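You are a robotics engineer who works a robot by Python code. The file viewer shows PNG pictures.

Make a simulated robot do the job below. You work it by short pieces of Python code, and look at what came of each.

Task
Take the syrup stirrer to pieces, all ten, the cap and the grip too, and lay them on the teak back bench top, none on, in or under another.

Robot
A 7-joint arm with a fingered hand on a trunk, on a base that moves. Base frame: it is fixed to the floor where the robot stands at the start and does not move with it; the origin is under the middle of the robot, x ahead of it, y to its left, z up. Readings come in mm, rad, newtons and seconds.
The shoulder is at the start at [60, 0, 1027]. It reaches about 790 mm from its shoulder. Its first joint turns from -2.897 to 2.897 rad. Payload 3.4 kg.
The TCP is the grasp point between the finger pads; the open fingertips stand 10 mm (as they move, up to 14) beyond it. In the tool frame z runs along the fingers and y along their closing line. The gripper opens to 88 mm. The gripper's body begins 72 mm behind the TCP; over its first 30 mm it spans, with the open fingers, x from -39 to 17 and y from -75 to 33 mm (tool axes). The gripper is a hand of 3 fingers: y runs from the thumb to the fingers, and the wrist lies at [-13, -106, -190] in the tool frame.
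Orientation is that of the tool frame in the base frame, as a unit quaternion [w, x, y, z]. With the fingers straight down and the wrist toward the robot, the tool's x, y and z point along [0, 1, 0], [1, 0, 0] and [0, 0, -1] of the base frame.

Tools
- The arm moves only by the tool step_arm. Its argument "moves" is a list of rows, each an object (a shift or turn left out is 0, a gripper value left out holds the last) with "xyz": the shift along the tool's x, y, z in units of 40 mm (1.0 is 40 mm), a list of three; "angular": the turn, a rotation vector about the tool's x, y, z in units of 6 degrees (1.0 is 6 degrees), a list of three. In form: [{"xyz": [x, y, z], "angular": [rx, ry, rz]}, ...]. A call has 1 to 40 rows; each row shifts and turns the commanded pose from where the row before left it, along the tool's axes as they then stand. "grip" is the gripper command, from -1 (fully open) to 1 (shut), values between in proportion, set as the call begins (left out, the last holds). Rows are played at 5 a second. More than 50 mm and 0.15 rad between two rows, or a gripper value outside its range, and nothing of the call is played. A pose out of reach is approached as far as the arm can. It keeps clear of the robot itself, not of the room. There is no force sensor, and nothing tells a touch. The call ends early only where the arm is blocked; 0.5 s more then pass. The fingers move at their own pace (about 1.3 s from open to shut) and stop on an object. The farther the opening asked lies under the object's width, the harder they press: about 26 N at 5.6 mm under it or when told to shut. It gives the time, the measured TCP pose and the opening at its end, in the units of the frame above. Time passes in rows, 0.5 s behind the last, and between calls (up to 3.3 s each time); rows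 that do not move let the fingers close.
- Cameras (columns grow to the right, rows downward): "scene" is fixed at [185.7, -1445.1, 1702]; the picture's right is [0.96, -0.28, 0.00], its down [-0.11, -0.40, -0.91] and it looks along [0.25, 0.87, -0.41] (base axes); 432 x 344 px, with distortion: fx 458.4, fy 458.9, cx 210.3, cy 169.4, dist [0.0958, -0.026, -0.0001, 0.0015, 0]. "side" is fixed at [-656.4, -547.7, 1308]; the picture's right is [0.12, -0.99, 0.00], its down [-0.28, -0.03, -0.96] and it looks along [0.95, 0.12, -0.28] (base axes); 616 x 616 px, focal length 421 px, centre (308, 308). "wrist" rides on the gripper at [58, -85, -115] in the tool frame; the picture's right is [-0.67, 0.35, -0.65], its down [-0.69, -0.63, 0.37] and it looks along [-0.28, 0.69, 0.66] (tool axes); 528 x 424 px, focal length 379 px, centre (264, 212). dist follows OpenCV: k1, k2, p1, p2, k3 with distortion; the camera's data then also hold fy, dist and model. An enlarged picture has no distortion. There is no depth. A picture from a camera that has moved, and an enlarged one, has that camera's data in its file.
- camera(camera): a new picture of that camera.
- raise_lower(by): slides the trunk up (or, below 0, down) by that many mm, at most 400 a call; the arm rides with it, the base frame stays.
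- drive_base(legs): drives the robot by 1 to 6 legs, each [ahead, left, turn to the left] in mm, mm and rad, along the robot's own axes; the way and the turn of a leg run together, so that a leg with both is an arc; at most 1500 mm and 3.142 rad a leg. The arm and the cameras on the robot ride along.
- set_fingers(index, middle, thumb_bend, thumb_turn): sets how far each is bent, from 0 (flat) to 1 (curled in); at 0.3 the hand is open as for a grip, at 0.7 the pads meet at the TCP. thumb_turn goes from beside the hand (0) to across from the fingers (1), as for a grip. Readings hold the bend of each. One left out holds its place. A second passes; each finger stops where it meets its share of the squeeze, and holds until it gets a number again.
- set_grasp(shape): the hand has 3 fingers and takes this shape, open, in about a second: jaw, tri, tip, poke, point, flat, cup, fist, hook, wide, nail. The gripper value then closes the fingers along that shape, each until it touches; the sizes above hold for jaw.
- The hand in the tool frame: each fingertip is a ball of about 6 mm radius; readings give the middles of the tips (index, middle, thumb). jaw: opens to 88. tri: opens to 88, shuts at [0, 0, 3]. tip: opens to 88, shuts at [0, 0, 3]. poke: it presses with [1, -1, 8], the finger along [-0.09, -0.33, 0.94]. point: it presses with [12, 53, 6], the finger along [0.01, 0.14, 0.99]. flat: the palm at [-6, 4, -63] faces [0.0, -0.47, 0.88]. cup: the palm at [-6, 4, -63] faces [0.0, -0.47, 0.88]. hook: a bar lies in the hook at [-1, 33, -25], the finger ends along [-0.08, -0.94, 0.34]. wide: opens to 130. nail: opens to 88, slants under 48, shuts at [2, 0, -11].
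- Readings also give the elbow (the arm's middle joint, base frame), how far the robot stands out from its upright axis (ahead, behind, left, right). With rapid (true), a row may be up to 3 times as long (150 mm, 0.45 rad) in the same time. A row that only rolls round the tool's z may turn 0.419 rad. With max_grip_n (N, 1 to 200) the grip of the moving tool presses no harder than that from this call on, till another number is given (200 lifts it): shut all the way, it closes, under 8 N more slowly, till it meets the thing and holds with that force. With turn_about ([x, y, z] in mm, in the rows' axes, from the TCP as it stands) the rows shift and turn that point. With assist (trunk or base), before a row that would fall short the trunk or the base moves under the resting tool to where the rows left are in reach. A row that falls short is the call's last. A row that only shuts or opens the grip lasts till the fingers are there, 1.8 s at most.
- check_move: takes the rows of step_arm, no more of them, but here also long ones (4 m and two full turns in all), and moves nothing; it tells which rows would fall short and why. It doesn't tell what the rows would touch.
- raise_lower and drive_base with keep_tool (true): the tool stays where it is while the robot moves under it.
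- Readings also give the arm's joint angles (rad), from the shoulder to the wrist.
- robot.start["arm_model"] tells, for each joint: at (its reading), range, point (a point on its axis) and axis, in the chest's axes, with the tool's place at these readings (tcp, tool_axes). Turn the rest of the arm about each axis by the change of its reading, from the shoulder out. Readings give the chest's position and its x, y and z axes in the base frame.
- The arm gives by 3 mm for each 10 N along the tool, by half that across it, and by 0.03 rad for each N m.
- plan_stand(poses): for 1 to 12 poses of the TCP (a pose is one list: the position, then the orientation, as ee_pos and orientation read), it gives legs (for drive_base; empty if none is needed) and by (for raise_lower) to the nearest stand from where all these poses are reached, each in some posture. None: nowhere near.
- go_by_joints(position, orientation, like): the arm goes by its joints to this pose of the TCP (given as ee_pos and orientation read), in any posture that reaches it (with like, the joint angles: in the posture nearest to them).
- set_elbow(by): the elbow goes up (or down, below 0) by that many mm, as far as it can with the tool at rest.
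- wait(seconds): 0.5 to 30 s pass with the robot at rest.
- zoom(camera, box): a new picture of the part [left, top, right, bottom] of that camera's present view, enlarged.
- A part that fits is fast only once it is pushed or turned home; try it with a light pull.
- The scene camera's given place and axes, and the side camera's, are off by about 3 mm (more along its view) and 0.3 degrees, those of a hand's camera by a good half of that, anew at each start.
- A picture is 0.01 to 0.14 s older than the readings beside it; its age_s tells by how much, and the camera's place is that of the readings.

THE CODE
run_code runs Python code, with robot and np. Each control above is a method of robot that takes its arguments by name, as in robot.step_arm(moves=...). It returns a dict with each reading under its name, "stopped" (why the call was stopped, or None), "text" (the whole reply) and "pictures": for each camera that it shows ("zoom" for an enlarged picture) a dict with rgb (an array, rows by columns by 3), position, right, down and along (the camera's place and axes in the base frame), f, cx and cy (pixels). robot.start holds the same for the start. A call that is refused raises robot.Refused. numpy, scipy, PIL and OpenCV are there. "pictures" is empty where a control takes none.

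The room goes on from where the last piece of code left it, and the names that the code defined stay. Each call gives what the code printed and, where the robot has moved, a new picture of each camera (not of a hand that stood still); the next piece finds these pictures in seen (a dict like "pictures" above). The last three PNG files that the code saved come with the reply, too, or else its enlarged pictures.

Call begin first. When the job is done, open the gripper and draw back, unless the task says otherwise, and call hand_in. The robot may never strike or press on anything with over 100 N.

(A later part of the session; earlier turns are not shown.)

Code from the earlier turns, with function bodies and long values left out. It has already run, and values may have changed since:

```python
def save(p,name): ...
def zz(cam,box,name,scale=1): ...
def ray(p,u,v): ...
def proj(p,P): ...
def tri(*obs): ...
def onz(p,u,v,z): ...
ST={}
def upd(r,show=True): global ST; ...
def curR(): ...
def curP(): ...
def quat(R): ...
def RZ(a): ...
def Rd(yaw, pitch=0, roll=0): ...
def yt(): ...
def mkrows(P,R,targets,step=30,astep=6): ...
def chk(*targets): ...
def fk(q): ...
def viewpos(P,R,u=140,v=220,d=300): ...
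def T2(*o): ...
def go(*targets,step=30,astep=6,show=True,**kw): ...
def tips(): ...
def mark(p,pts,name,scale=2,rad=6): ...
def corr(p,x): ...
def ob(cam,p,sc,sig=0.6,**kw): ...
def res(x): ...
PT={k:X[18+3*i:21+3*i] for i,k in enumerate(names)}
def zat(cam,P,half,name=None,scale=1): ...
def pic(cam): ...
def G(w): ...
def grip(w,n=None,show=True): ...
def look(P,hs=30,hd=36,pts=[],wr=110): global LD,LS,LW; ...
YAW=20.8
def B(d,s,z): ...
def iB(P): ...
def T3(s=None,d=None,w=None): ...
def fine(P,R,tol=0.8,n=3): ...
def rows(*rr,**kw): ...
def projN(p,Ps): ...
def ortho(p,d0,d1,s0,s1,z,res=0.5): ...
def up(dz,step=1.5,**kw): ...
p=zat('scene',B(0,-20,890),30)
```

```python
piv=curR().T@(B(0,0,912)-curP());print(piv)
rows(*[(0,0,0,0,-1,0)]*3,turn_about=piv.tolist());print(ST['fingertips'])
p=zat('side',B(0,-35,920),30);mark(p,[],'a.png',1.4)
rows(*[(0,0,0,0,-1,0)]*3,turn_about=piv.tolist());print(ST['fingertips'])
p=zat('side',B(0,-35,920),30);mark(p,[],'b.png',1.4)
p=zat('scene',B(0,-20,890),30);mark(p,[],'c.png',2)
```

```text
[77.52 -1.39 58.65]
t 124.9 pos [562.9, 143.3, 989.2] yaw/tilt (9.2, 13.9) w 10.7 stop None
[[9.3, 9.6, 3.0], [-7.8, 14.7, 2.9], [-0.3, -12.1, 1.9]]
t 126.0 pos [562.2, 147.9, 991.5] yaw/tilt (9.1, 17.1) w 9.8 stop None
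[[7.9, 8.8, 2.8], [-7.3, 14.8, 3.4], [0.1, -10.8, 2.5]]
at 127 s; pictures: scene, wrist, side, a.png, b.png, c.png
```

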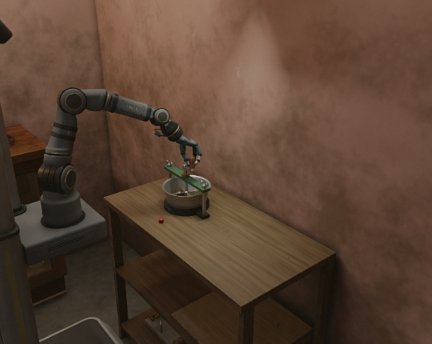

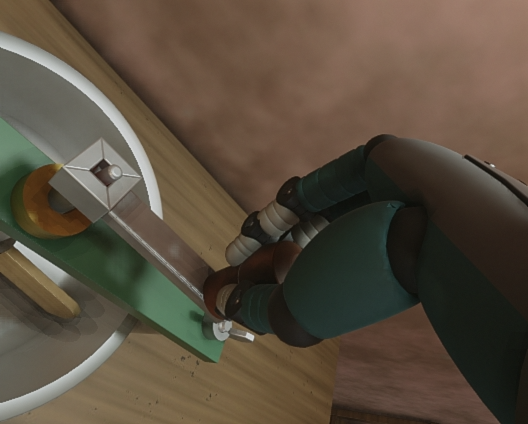

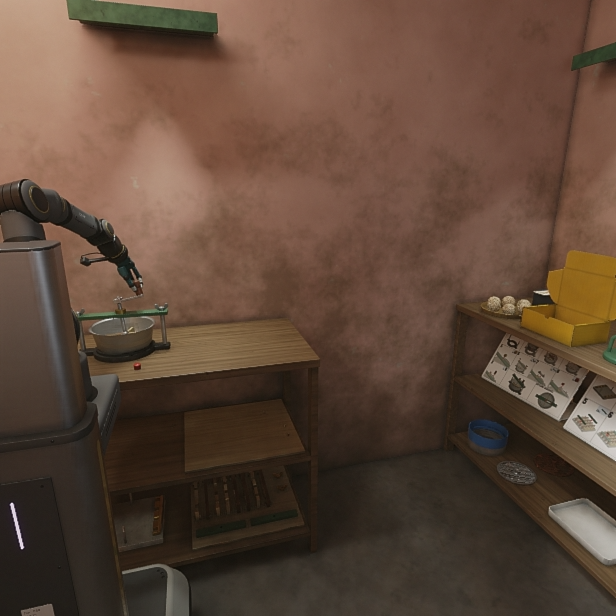

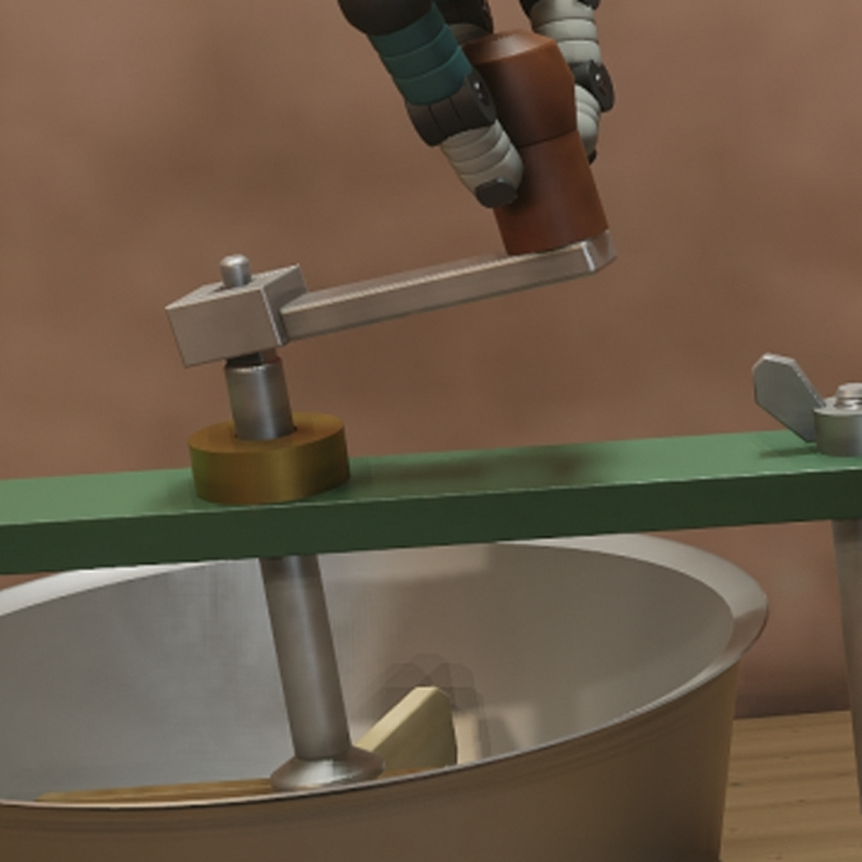

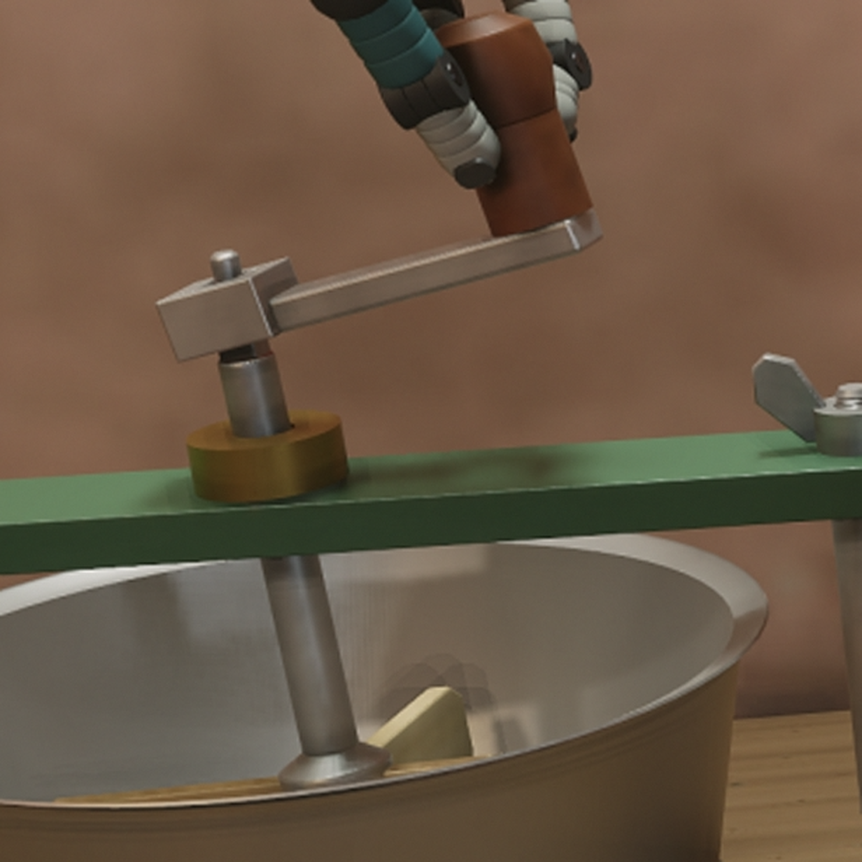

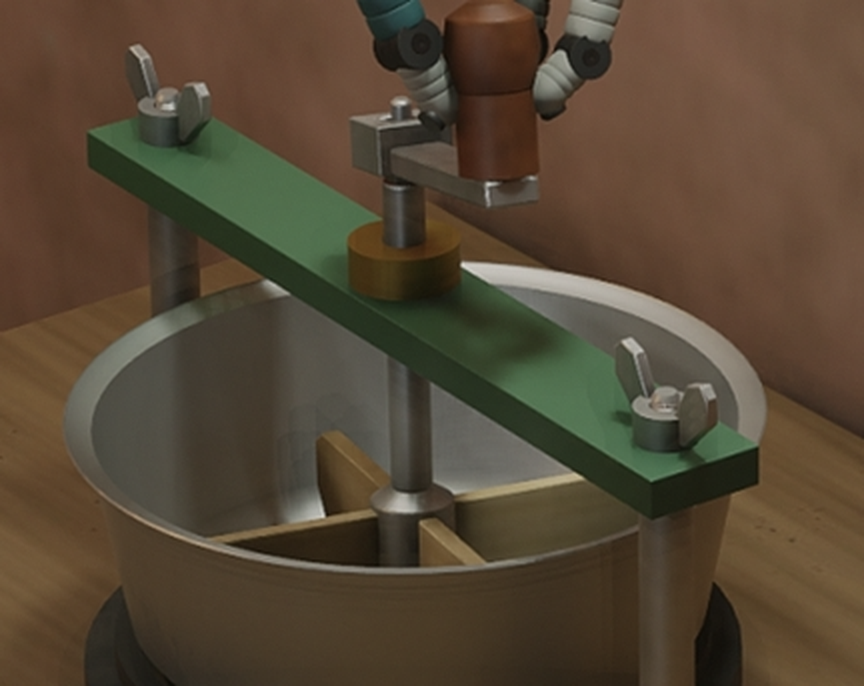

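```python
rows(*[(0,0,0,0,1.5,0)]*4,turn_about=piv.tolist())
up(-8,step=2.5)
rows(*[(0,0,0,0,1.1*2,0)]*5,turn_about=[72,0,28])
rows(*[(-0.3,0,2,0,0,0)]*5);print(ST['fingertips'])
grip(30);grip(50)
up(50,step=12)
look(np.array([562,150,930.]),hs=30,hd=36,wr=160)
```

```text
t 127.9 pos [563.8, 141.9, 986.8] yaw/tilt (9.3, 11.2) w 9.8 stop None
t 129.2 pos [563.2, 141.5, 979.7] yaw/tilt (9.3, 11.2) w 11.7 stop None
t 130.7 pos [564.7, 135.4, 966.0] yaw/tilt (9.6, 0.6) w 11.8 stop None
t 132.1 pos [565.0, 134.0, 956.3] yaw/tilt (9.6, 0.4) w 11.8 stop None
[[7.0, 7.0, 1.7], [-6.8, 15.7, 3.6], [0.7, -10.1, 2.2]]
t 133.5 pos [565.4, 132.1, 955.3] yaw/tilt (9.5, 0.5) w 31.6 stop None
tips [[7.1, 22.5, 3.2], [-7.5, 21.8, 2.4], [0.1, -21.1, 2.9]] bend [0.56, 0.56, 0.56, 1.0]
t 134.3 pos [565.3, 132.3, 955.3] yaw/tilt (9.5, 0.5) w 48.3 stop None
tips [[7.1, 30.6, 3.1], [-6.8, 30.9, 3.1], [-0.8, -32.4, 2.1]] bend [0.48, 0.47, 0.49, 1.0]
t 136.4 pos [565.3, 133.3, 1006.0] yaw/tilt (9.5, 0.5) w 48.4 stop None
at 136 s; pictures: scene, wrist, side, a.png, b.png, c.png
```

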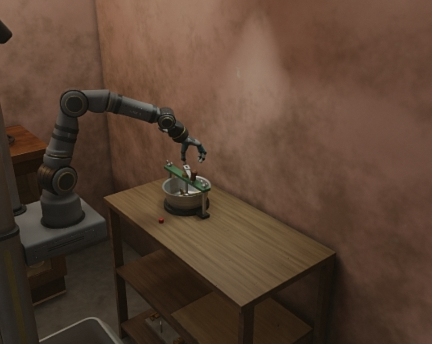

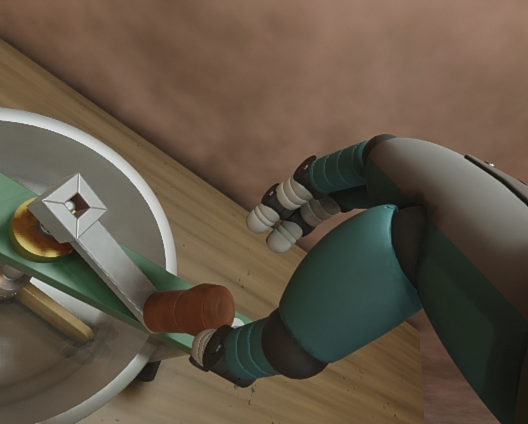

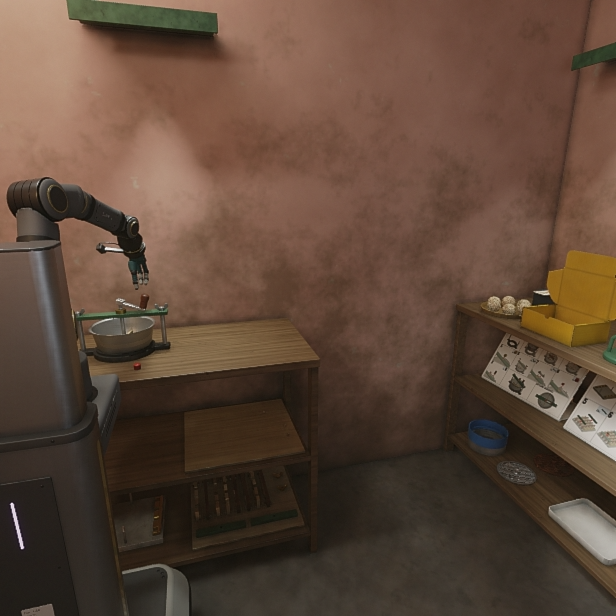

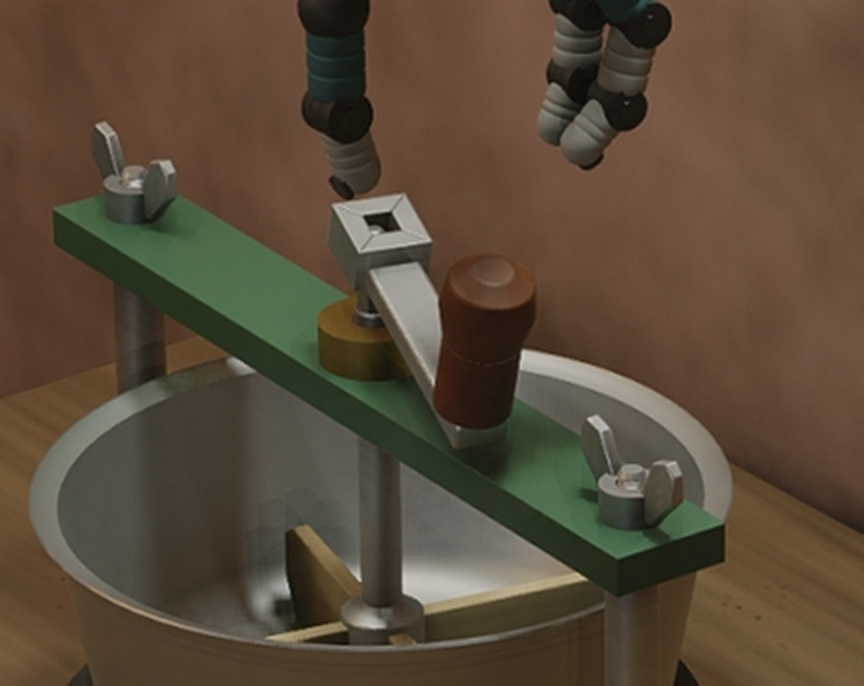

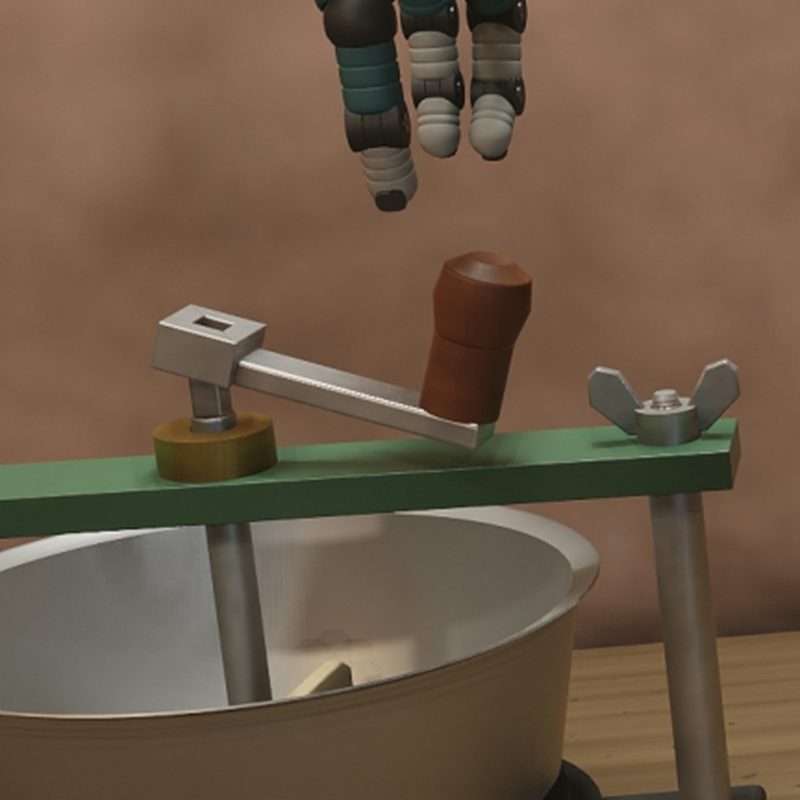

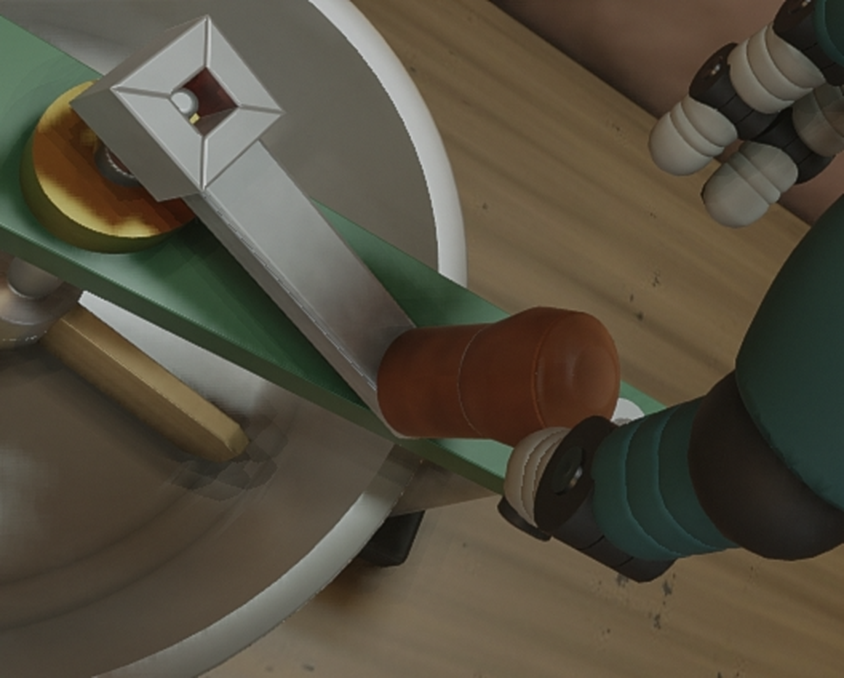

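```python
g,e=T3((492,269),(487,258),(589,370));print(g,e)
bt,e=T3((473,412),(461,411));print(bt,e)
hb,e=T3((381,224),(212,323),(203,100));print(hb,e)
ax=(g-bt)/np.linalg.norm(g-bt);print(ax,np.degrees(np.arccos(ax[2])))
def Rfrom(zax,xhint):
    z=np.array(zax,float);z/=np.linalg.norm(z);x=np.array(xhint,float);x=x-z*(x@z);x/=np.linalg.norm(x)
    return np.array([x,np.cross(z,x),z]).T
R=Rfrom(-ax,hb-bt);print(R)
tg=bt+ax*25
print(chk((tg+ax*40,R),(tg,R)))
go((tg+ax*45,R));go((tg,R),step=8);fine(tg,R,0.8,2)
grip(30)
look(tg,hs=26,hd=30,wr=110)
```

```text
[568.1 122.7 971.7] [0.3, 0.3, 0.1]
[564.9 133.7 925.6] [1.3, 1.3]
[556.  202.  952.7] [0.5, 0.4, 0.2]
[ 0.07 -0.23  0.97] 13.955505659141668
[[-0.13  0.99 -0.07]
 [ 0.96  0.14  0.23]
 [ 0.24 -0.03 -0.97]]
every row is in reach
fingertips at the last pose, as now bent (base frame): [[595.0, 139.0, 947.0], [597.0, 126.0, 943.0], [534.0, 123.0, 948.0]]
t 137.4 pos [570.5, 117.7, 992.1] yaw/tilt (7.9, 14.0) w 48.3 stop None
t 139.1 pos [564.3, 126.6, 949.9] yaw/tilt (8.3, 14.1) w 48.3 stop None
fine [567.3 128.6 950.1] [0.72 0.69 0.24] (8.4, 14.0)
t 142.0 pos [567.7, 128.3, 949.9] yaw/tilt (8.3, 14.1) w 27.0 stop None
tips [[6.8, 20.8, 3.9], [-6.4, 21.5, 4.0], [0.3, -21.8, 2.9]] bend [0.56, 0.56, 0.57, 1.0]
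at 142 s; pictures: scene, wrist, side, a.png, b.png, c.png
```

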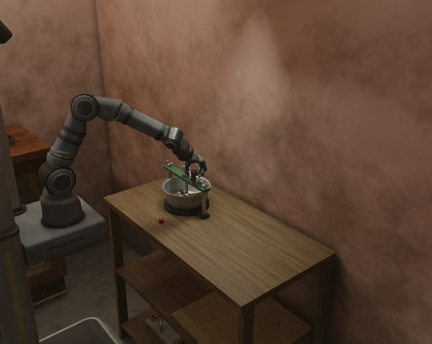

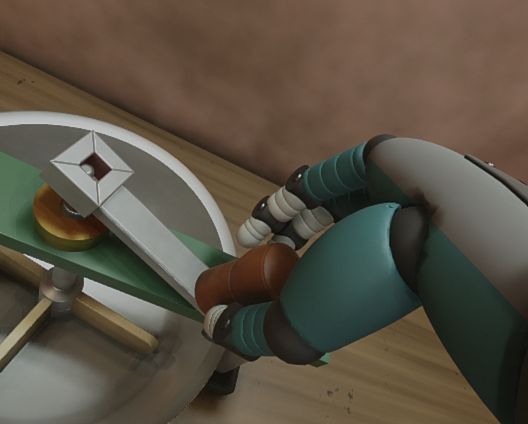

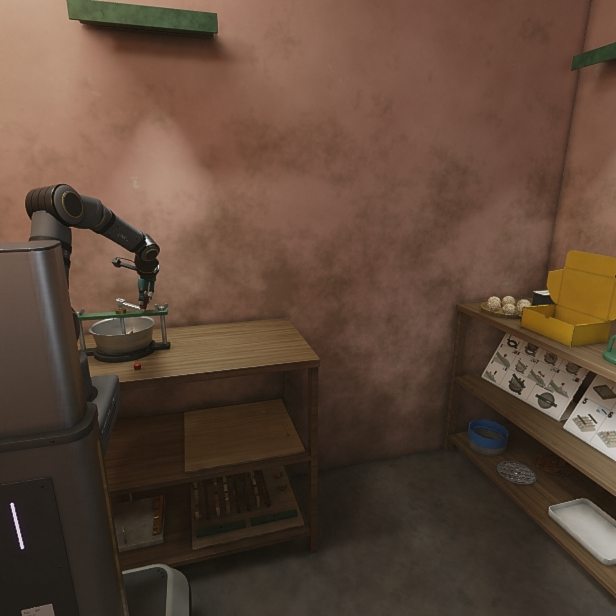

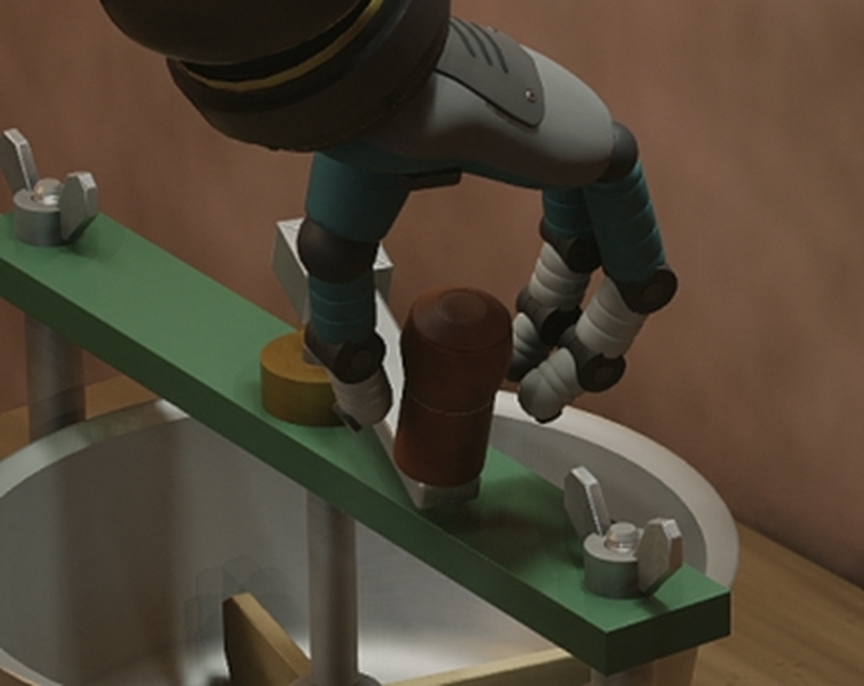

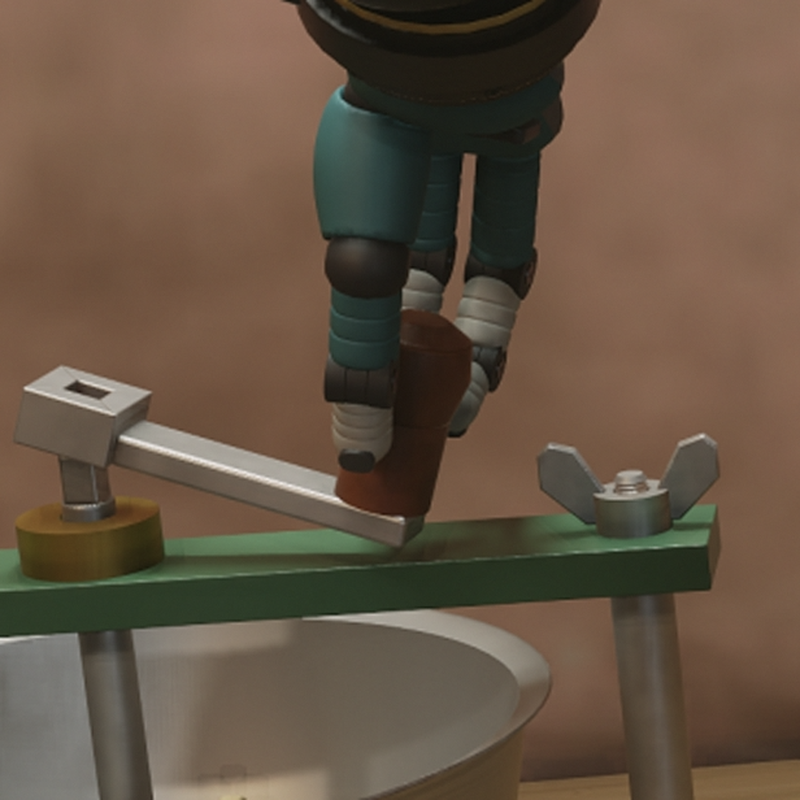

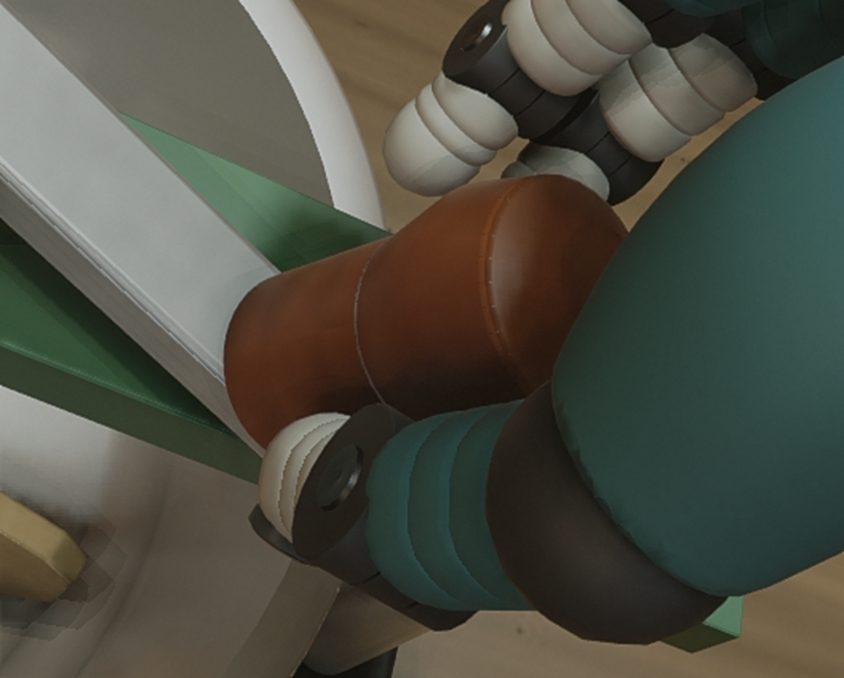

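```python
rows((-1.2,0,0))
grip(0,14)
piv=curR().T@(np.array([555,204,945.])-curP());print(piv)
rows(*[(0,0,0,0,-2.5,0)]*4,turn_about=piv.tolist())
up(18,step=4);print(ST['fingertips'])
p=zat('side',B(0,-35,950),30);mark(p,[],'a.png',1.4)
```

```text
t 142.6 pos [567.9, 128.0, 949.1] yaw/tilt (8.3, 14.1) w 28.5 stop None
t 144.0 pos [567.8, 128.3, 948.8] yaw/tilt (8.4, 14.0) w 13.5 stop None
tips [[8.0, 10.0, 4.1], [-7.9, 13.0, 4.1], [0.7, -15.0, 2.2]] bend [0.65, 0.63, 0.62, 1.0]
[73.6  -1.39 22.12]
t 145.3 pos [568.4, 130.0, 961.9] yaw/tilt (7.9, 4.4) w 13.6 stop None
t 147.0 pos [565.6, 131.1, 981.0] yaw/tilt (7.9, 4.4) w 12.9 stop None
[[8.1, 9.8, 4.5], [-7.4, 13.3, 4.1], [0.2, -14.6, 1.4]]
at 147 s; pictures: scene, wrist, side, a.png
```

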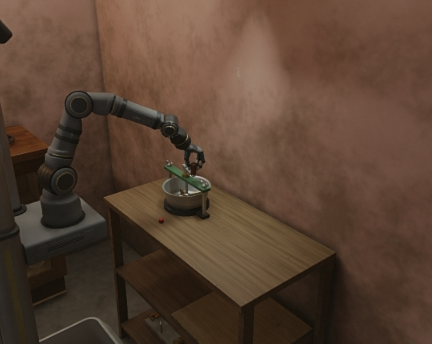

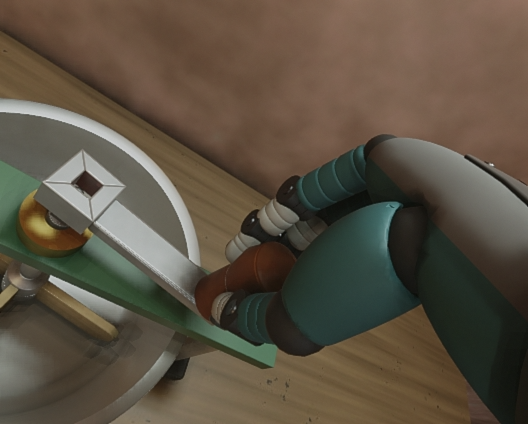

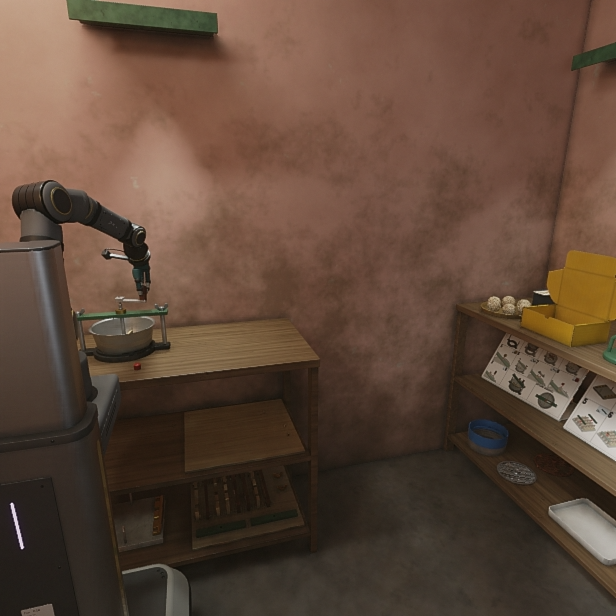

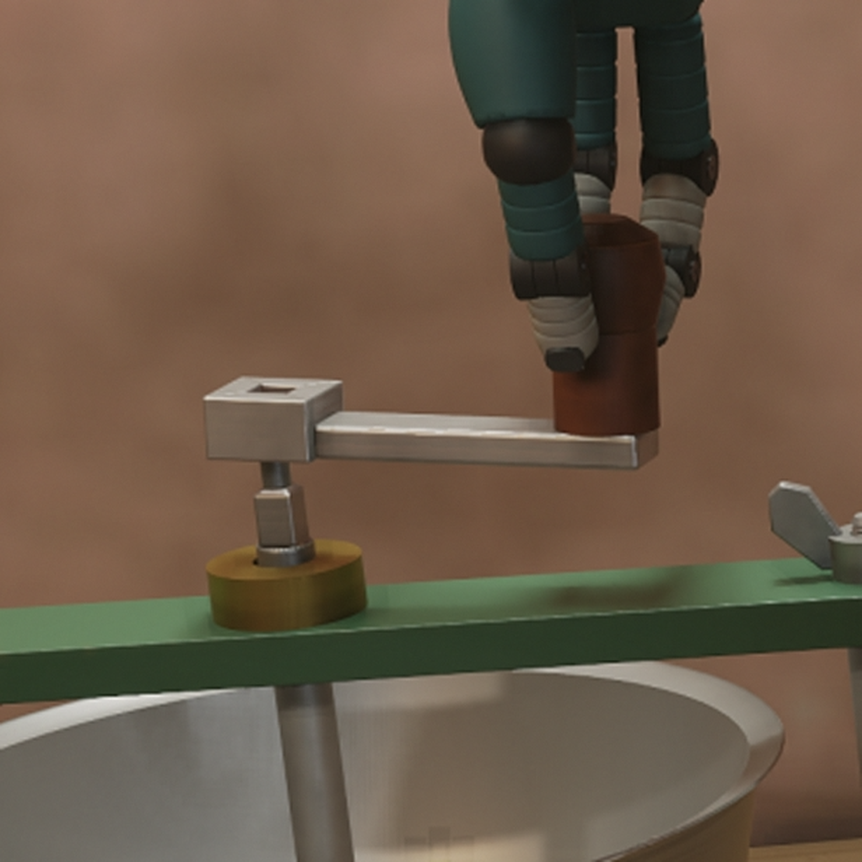

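```python
up(25,step=6)
p=zat('side',B(0,-35,970),30);mark(p,[],'a.png',1.2)
R=curR()
go((B(-110,-270,1000),R),(B(-110,-270,840),R),step=20)
look(curP()+curR()@np.array([35,0,25]),hs=26,hd=32,wr=160)
```

```text
t 148.8 pos [568.2, 130.0, 1004.8] yaw/tilt (7.9, 4.4) w 13.5 stop None
t 153.3 pos [548.4, -88.0, 842.1] yaw/tilt (7.9, 4.5) w 13.4 stop None
at 154 s; pictures: scene, wrist, side, a.png, b.png, c.png
```

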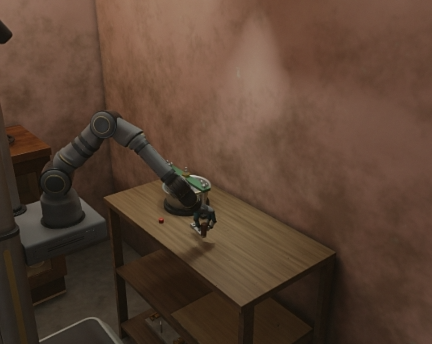

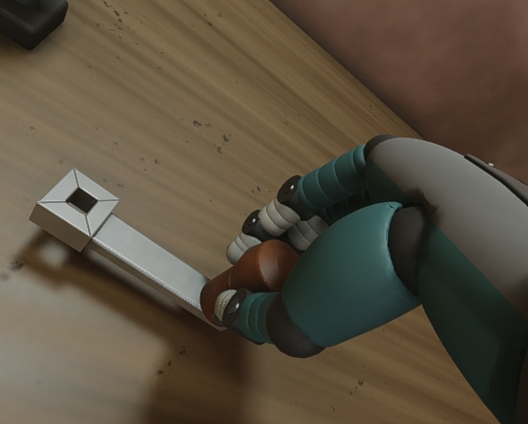

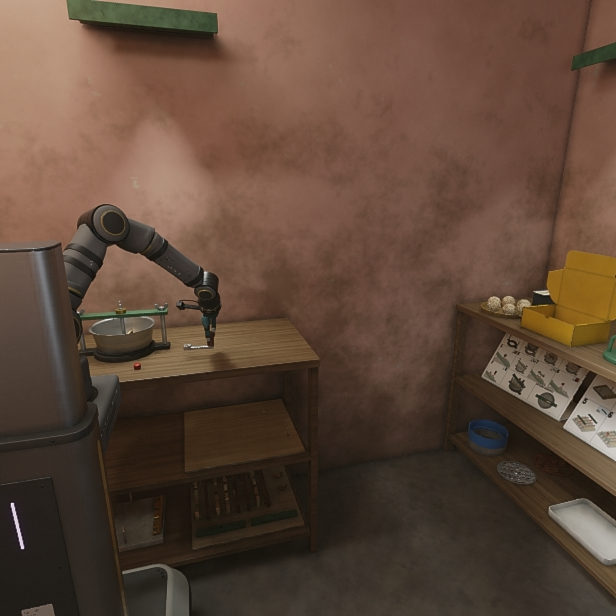

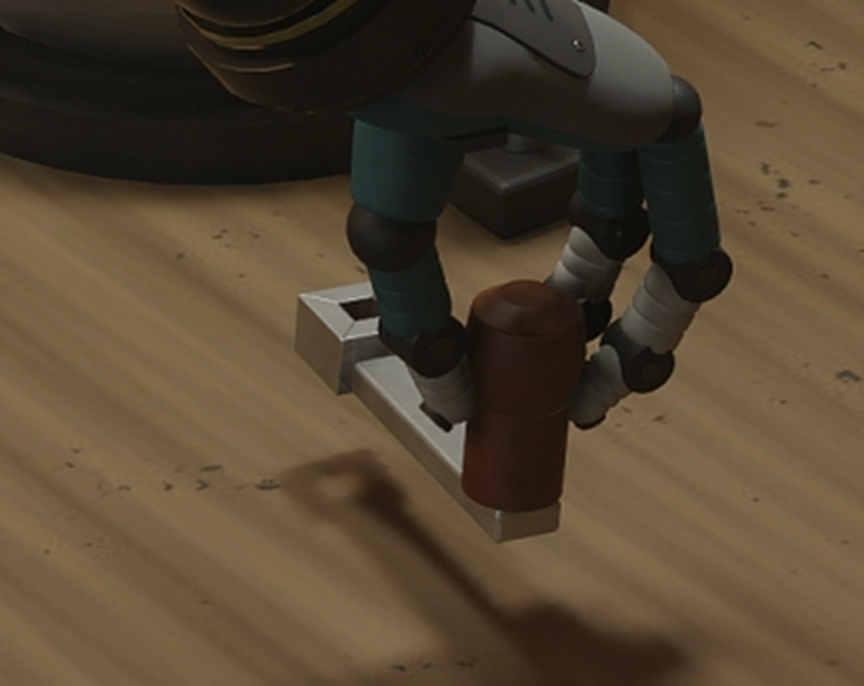

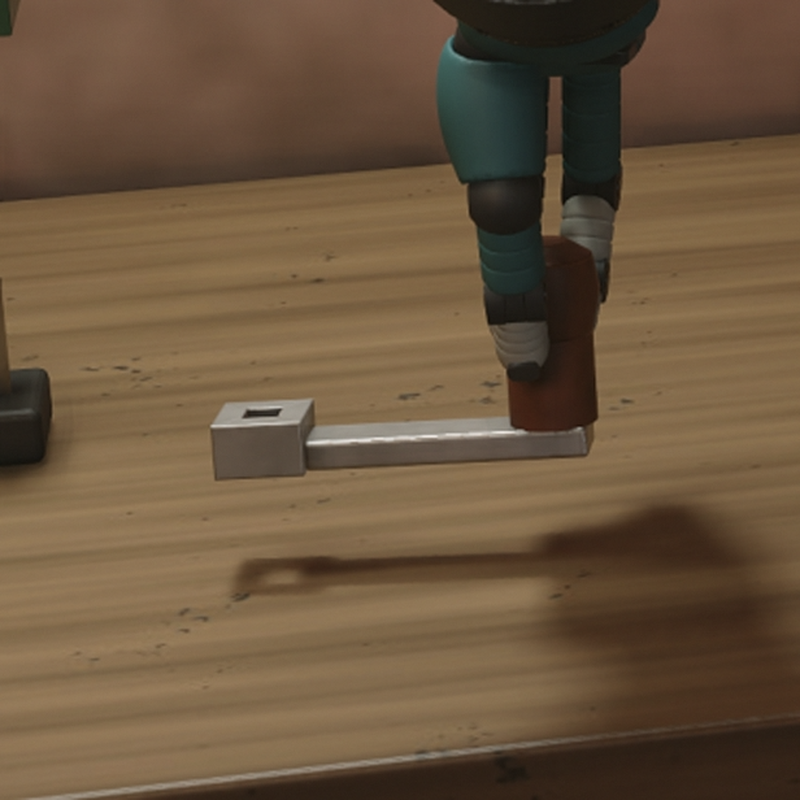

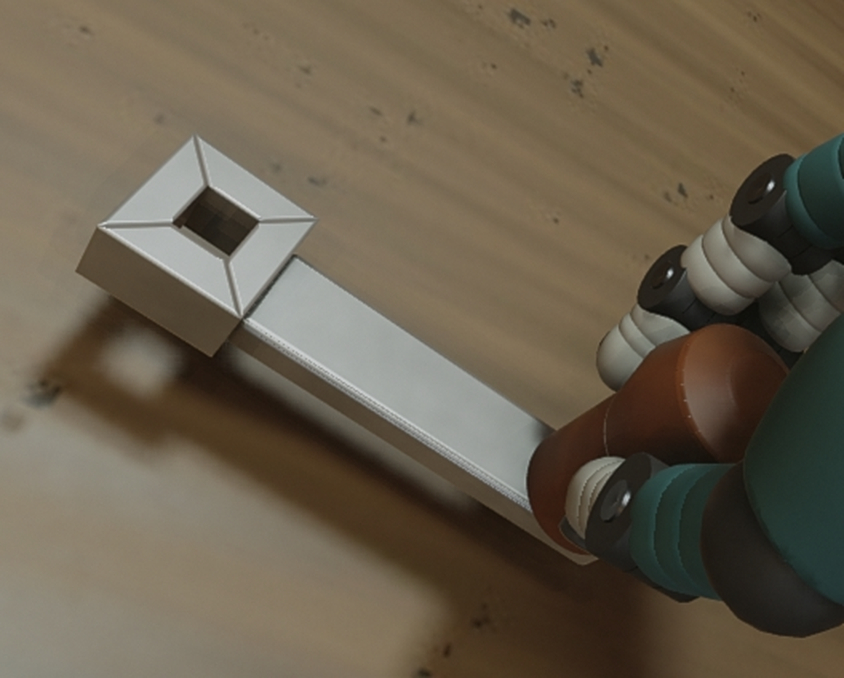

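```python
for nm,o in dict(hub_nl_top=((299,294),(211,427),(100,226)),hub_nr_top=((342,340),(303,423),(241,318)),hub_nr_bot=((338,395),(305,475),(212,357)),hub_nl_bot=((294,344),(215,480),(76,271)),end_bot=((500,543),(586,455),None),gtop=((526,290),(550,240),None)).items():
    P,e=T3(*o);print(nm,P,iB(P),e)
```

```text
hub_nl_top [517.8 -12.2 820.9] [-109.5 -190.1  820.9] [0.9, 0.2, 0.8]
hub_nr_top [522.5 -33.9 821.1] [-112.9 -212.   821.1] [0.6, 0.2, 0.6]
hub_nr_bot [521.2 -34.3 807.6] [-114.2 -212.   807.6] [0.7, 0.2, 0.7]
hub_nl_bot [516.2 -12.6 807.8] [-111.2 -189.9  807.8] [1.4, 0.6, 0.9]
end_bot [ 541.2 -100.6  807.8] [-119.1 -281.   807.8] [0.7, 0.7]
gtop [549.6 -91.3 862.9] [-107.9 -275.3  862.9] [0.1, 0.1]
at 154 s; pictures: none, as the robot has not moved
```

```python
rows((0,0,0,0,-2,0),(0,0,0,0,-2,0),(0,0,0,0,-2,0))
up(-18,step=6)
up(-5,step=1)
p=zat('side',curP()+curR()@np.array([35,0,25]),22);mark(p,[],'a.png',1.2)
up(-2,step=1)
p=zat('side',curP()+curR()@np.array([35,0,25]),22);mark(p,[],'b.png',1.2)
```

```text
t 154.6 pos [548.8, -88.0, 841.6] yaw/tilt (8.4, 2.9) w 13.9 stop None
t 155.7 pos [549.1, -87.0, 823.4] yaw/tilt (8.4, 2.9) w 13.9 stop None
t 157.0 pos [547.3, -87.7, 819.2] yaw/tilt (8.2, 2.9) w 13.9 stop None
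t 158.2 pos [548.0, -89.4, 816.5] yaw/tilt (8.2, 2.8) w 13.9 stop None
at 158 s; pictures: scene, wrist, side, a.png, b.png
```

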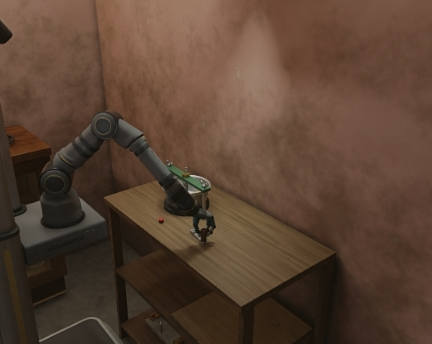

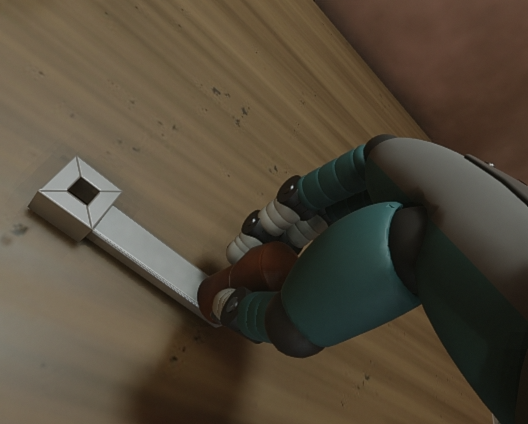

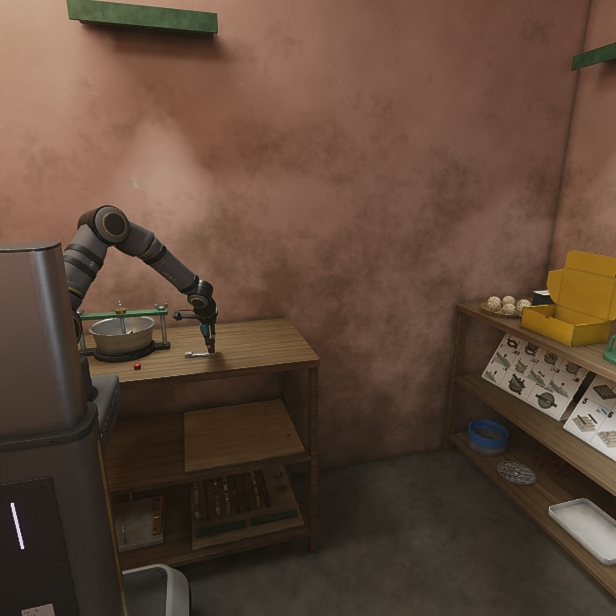

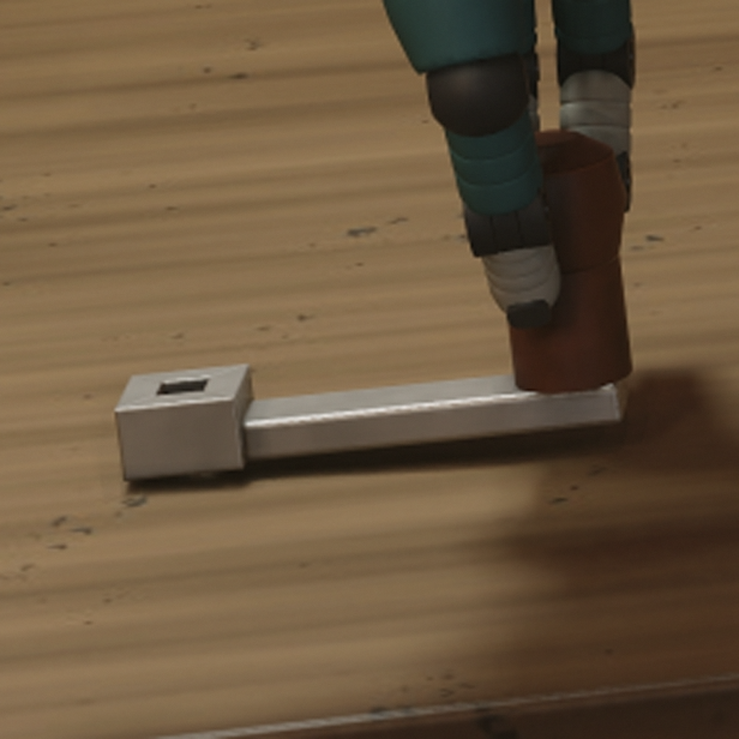

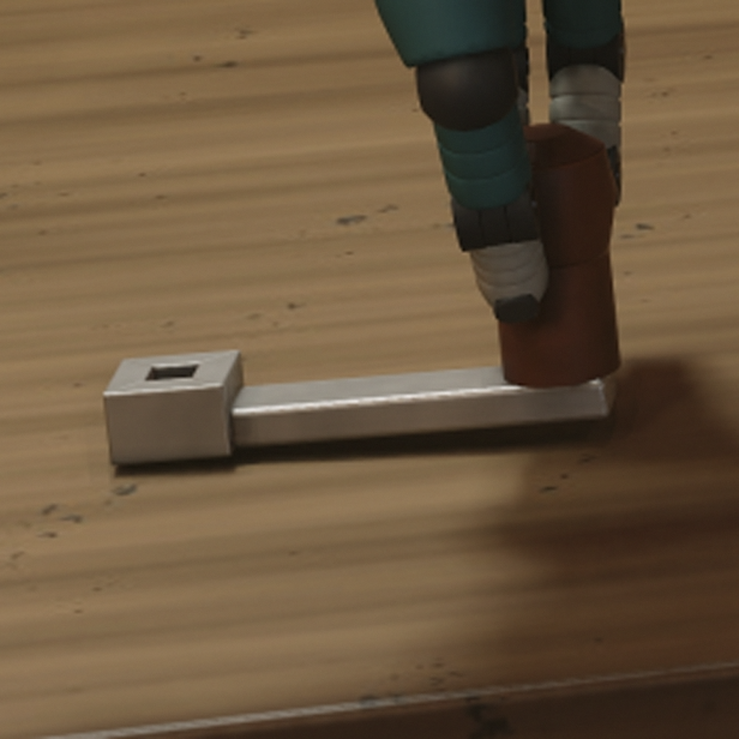

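```python
up(-4,step=1.5)
grip(28);grip(48)
up(45,step=12)
look(B(-112,-240,795),hs=26,hd=32,wr=160)
```

```text
t 159.1 pos [548.2, -88.3, 813.7] yaw/tilt (8.2, 2.8) w 13.6 stop None
t 160.4 pos [547.7, -88.9, 811.7] yaw/tilt (8.2, 2.8) w 28.3 stop None
tips [[7.8, 18.2, 2.9], [-6.8, 20.4, 3.6], [0.1, -20.9, 2.1]] bend [0.58, 0.57, 0.56, 1.0]
t 161.3 pos [547.7, -89.0, 811.8] yaw/tilt (8.2, 2.8) w 46.6 stop None
tips [[6.7, 30.2, 2.9], [-7.4, 30.6, 4.2], [-0.1, -30.8, 1.9]] bend [0.48, 0.48, 0.5, 1.0]
t 162.5 pos [548.6, -87.5, 856.6] yaw/tilt (8.2, 2.8) w 46.4 stop None
at 163 s; pictures: scene, wrist, side, a.png, b.png, c.png
```

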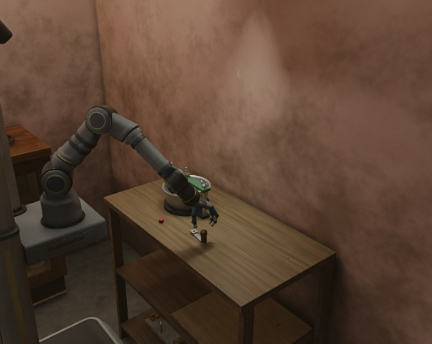

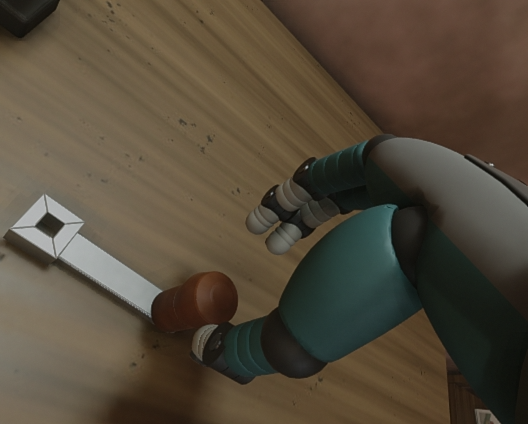

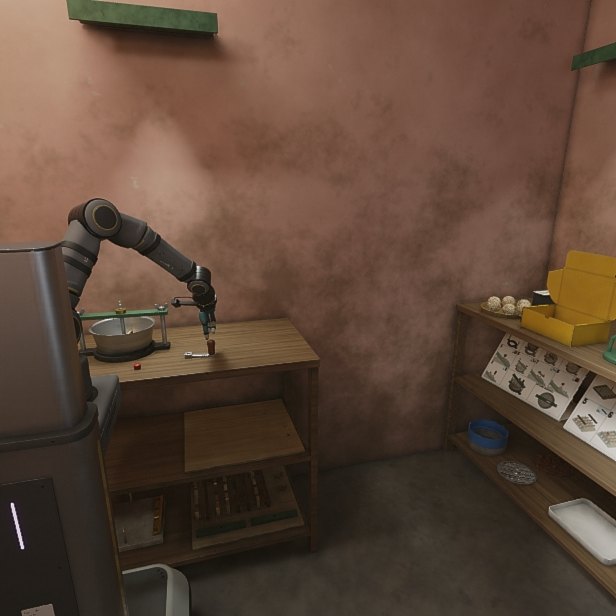

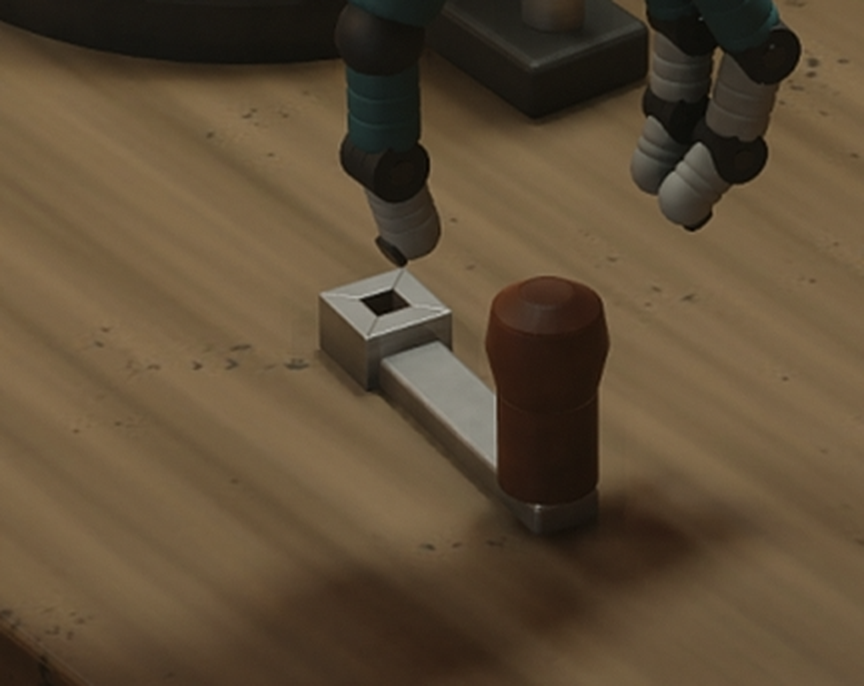

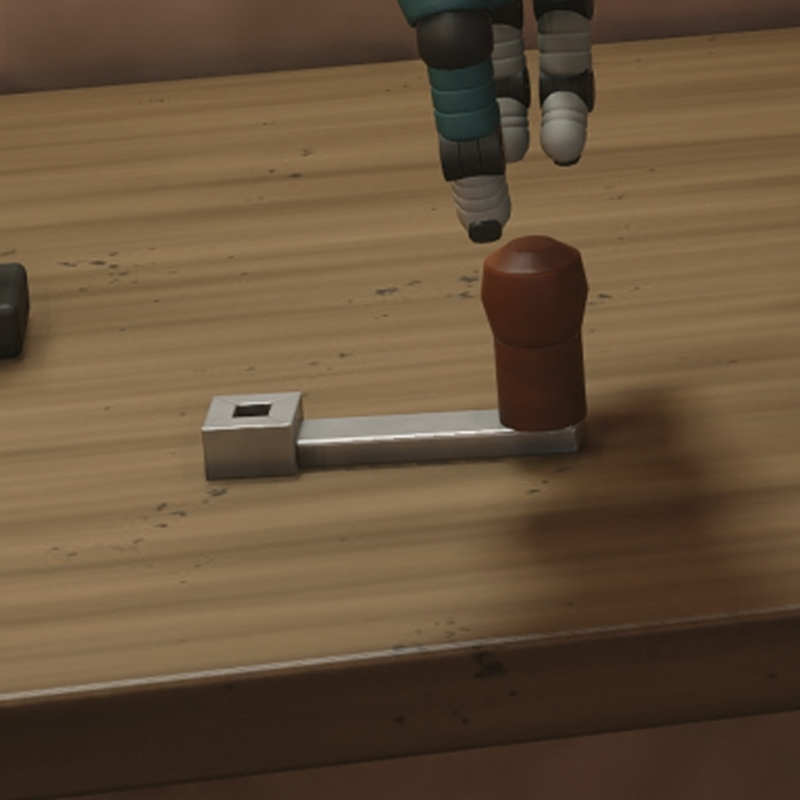

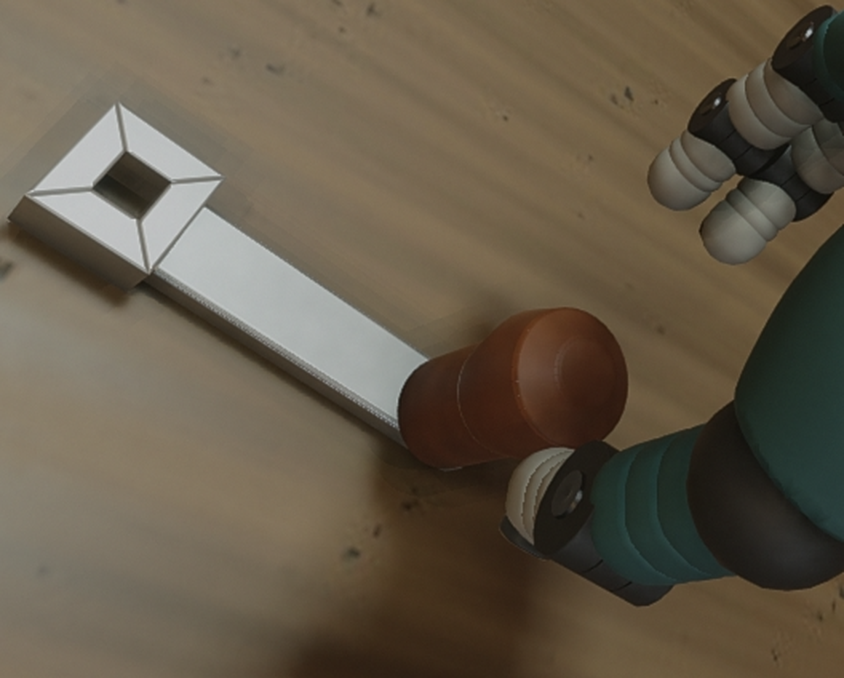

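```python
CRK_G,_=T3((548,289),(535,243),(587,371));CRK_H,_=T3((385,303),(252,410),(131,185));print(CRK_G,CRK_H)
SR=PT['sR'].copy();SL=PT['sL'].copy()
go((curP()*[1,1,0]+[0,0,985],Rd(YAW)),(SR+[0,0,45],Rd(YAW)))
look(SR,hs=12,hd=12,wr=50)
for yaw in (-130,-110,-90,-70,90,110,130,150): print(yaw,chk((SR+[0,0,0],Rd(YAW)),(SR,Rd(yaw))).split('\n')[0][:150])
print(ST['text'])
```

```text
[547.2 -92.3 834.4] [528.2 -22.  792.5]
t 165.5 pos [600.8, 86.4, 970.0] yaw/tilt (20.6, 0.4) w 46.5 stop None
-130 would fall short: row 4 (row 4: joint 6 at its end (1 is at the shoulder); short by 2.0 mm and 0.157 rad; no clear posture reaches the last pose from 
-110 every row is in reach
-90 every row is in reach
-70 every row is in reach
90 every row is in reach
110 every row is in reach
130 would fall short: row 3 (row 3: the arm is stretched; short by 2.0 mm and 0.367 rad; no clear posture reaches the last pose from here; it does with th
150 would fall short: row 4 (row 4: the arm is stretched; short by 1.0 mm and 0.716 rad; no clear posture reaches the last pose from here; it does with th
time_s: 165.5
ee_pos: [600.8, 86.4, 970.0]
orientation: [-0.003, 0.569, 0.822, -0.002]
gripper_width: 46.5
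shape: tri
bend: [0.48, 0.48, 0.5, 1.0]
fingertips: [[6.7, 30.2, 2.9], [-7.4, 30.6, 4.2], [-0.1, -30.8, 1.9]]
joint angles: [0.086, 0.44, -0.49, 1.587, 0.773, 0.696, -0.939]
elbow: [212.5, 98.1, 1249.6]
joints allow a turn about the tool's z of: [2.269, -1.222]
trunk travel left (down, up): [-501.0, 89.0]
robot x, y, heading: [23.8, 51.2, 0.388]
stands out: [606.0, 270.0, 268.0, 277.0]
chest position: [21.8, 51.0, 1027.0]
chest axes: [[0.9257, 0.3783, 0.0002], [-0.3783, 0.9257, -0.0002], [-0.0003, 0.0001, 1.0]]
at 166 s; pictures: scene, wrist, side, a.png, b.png, c.png
```

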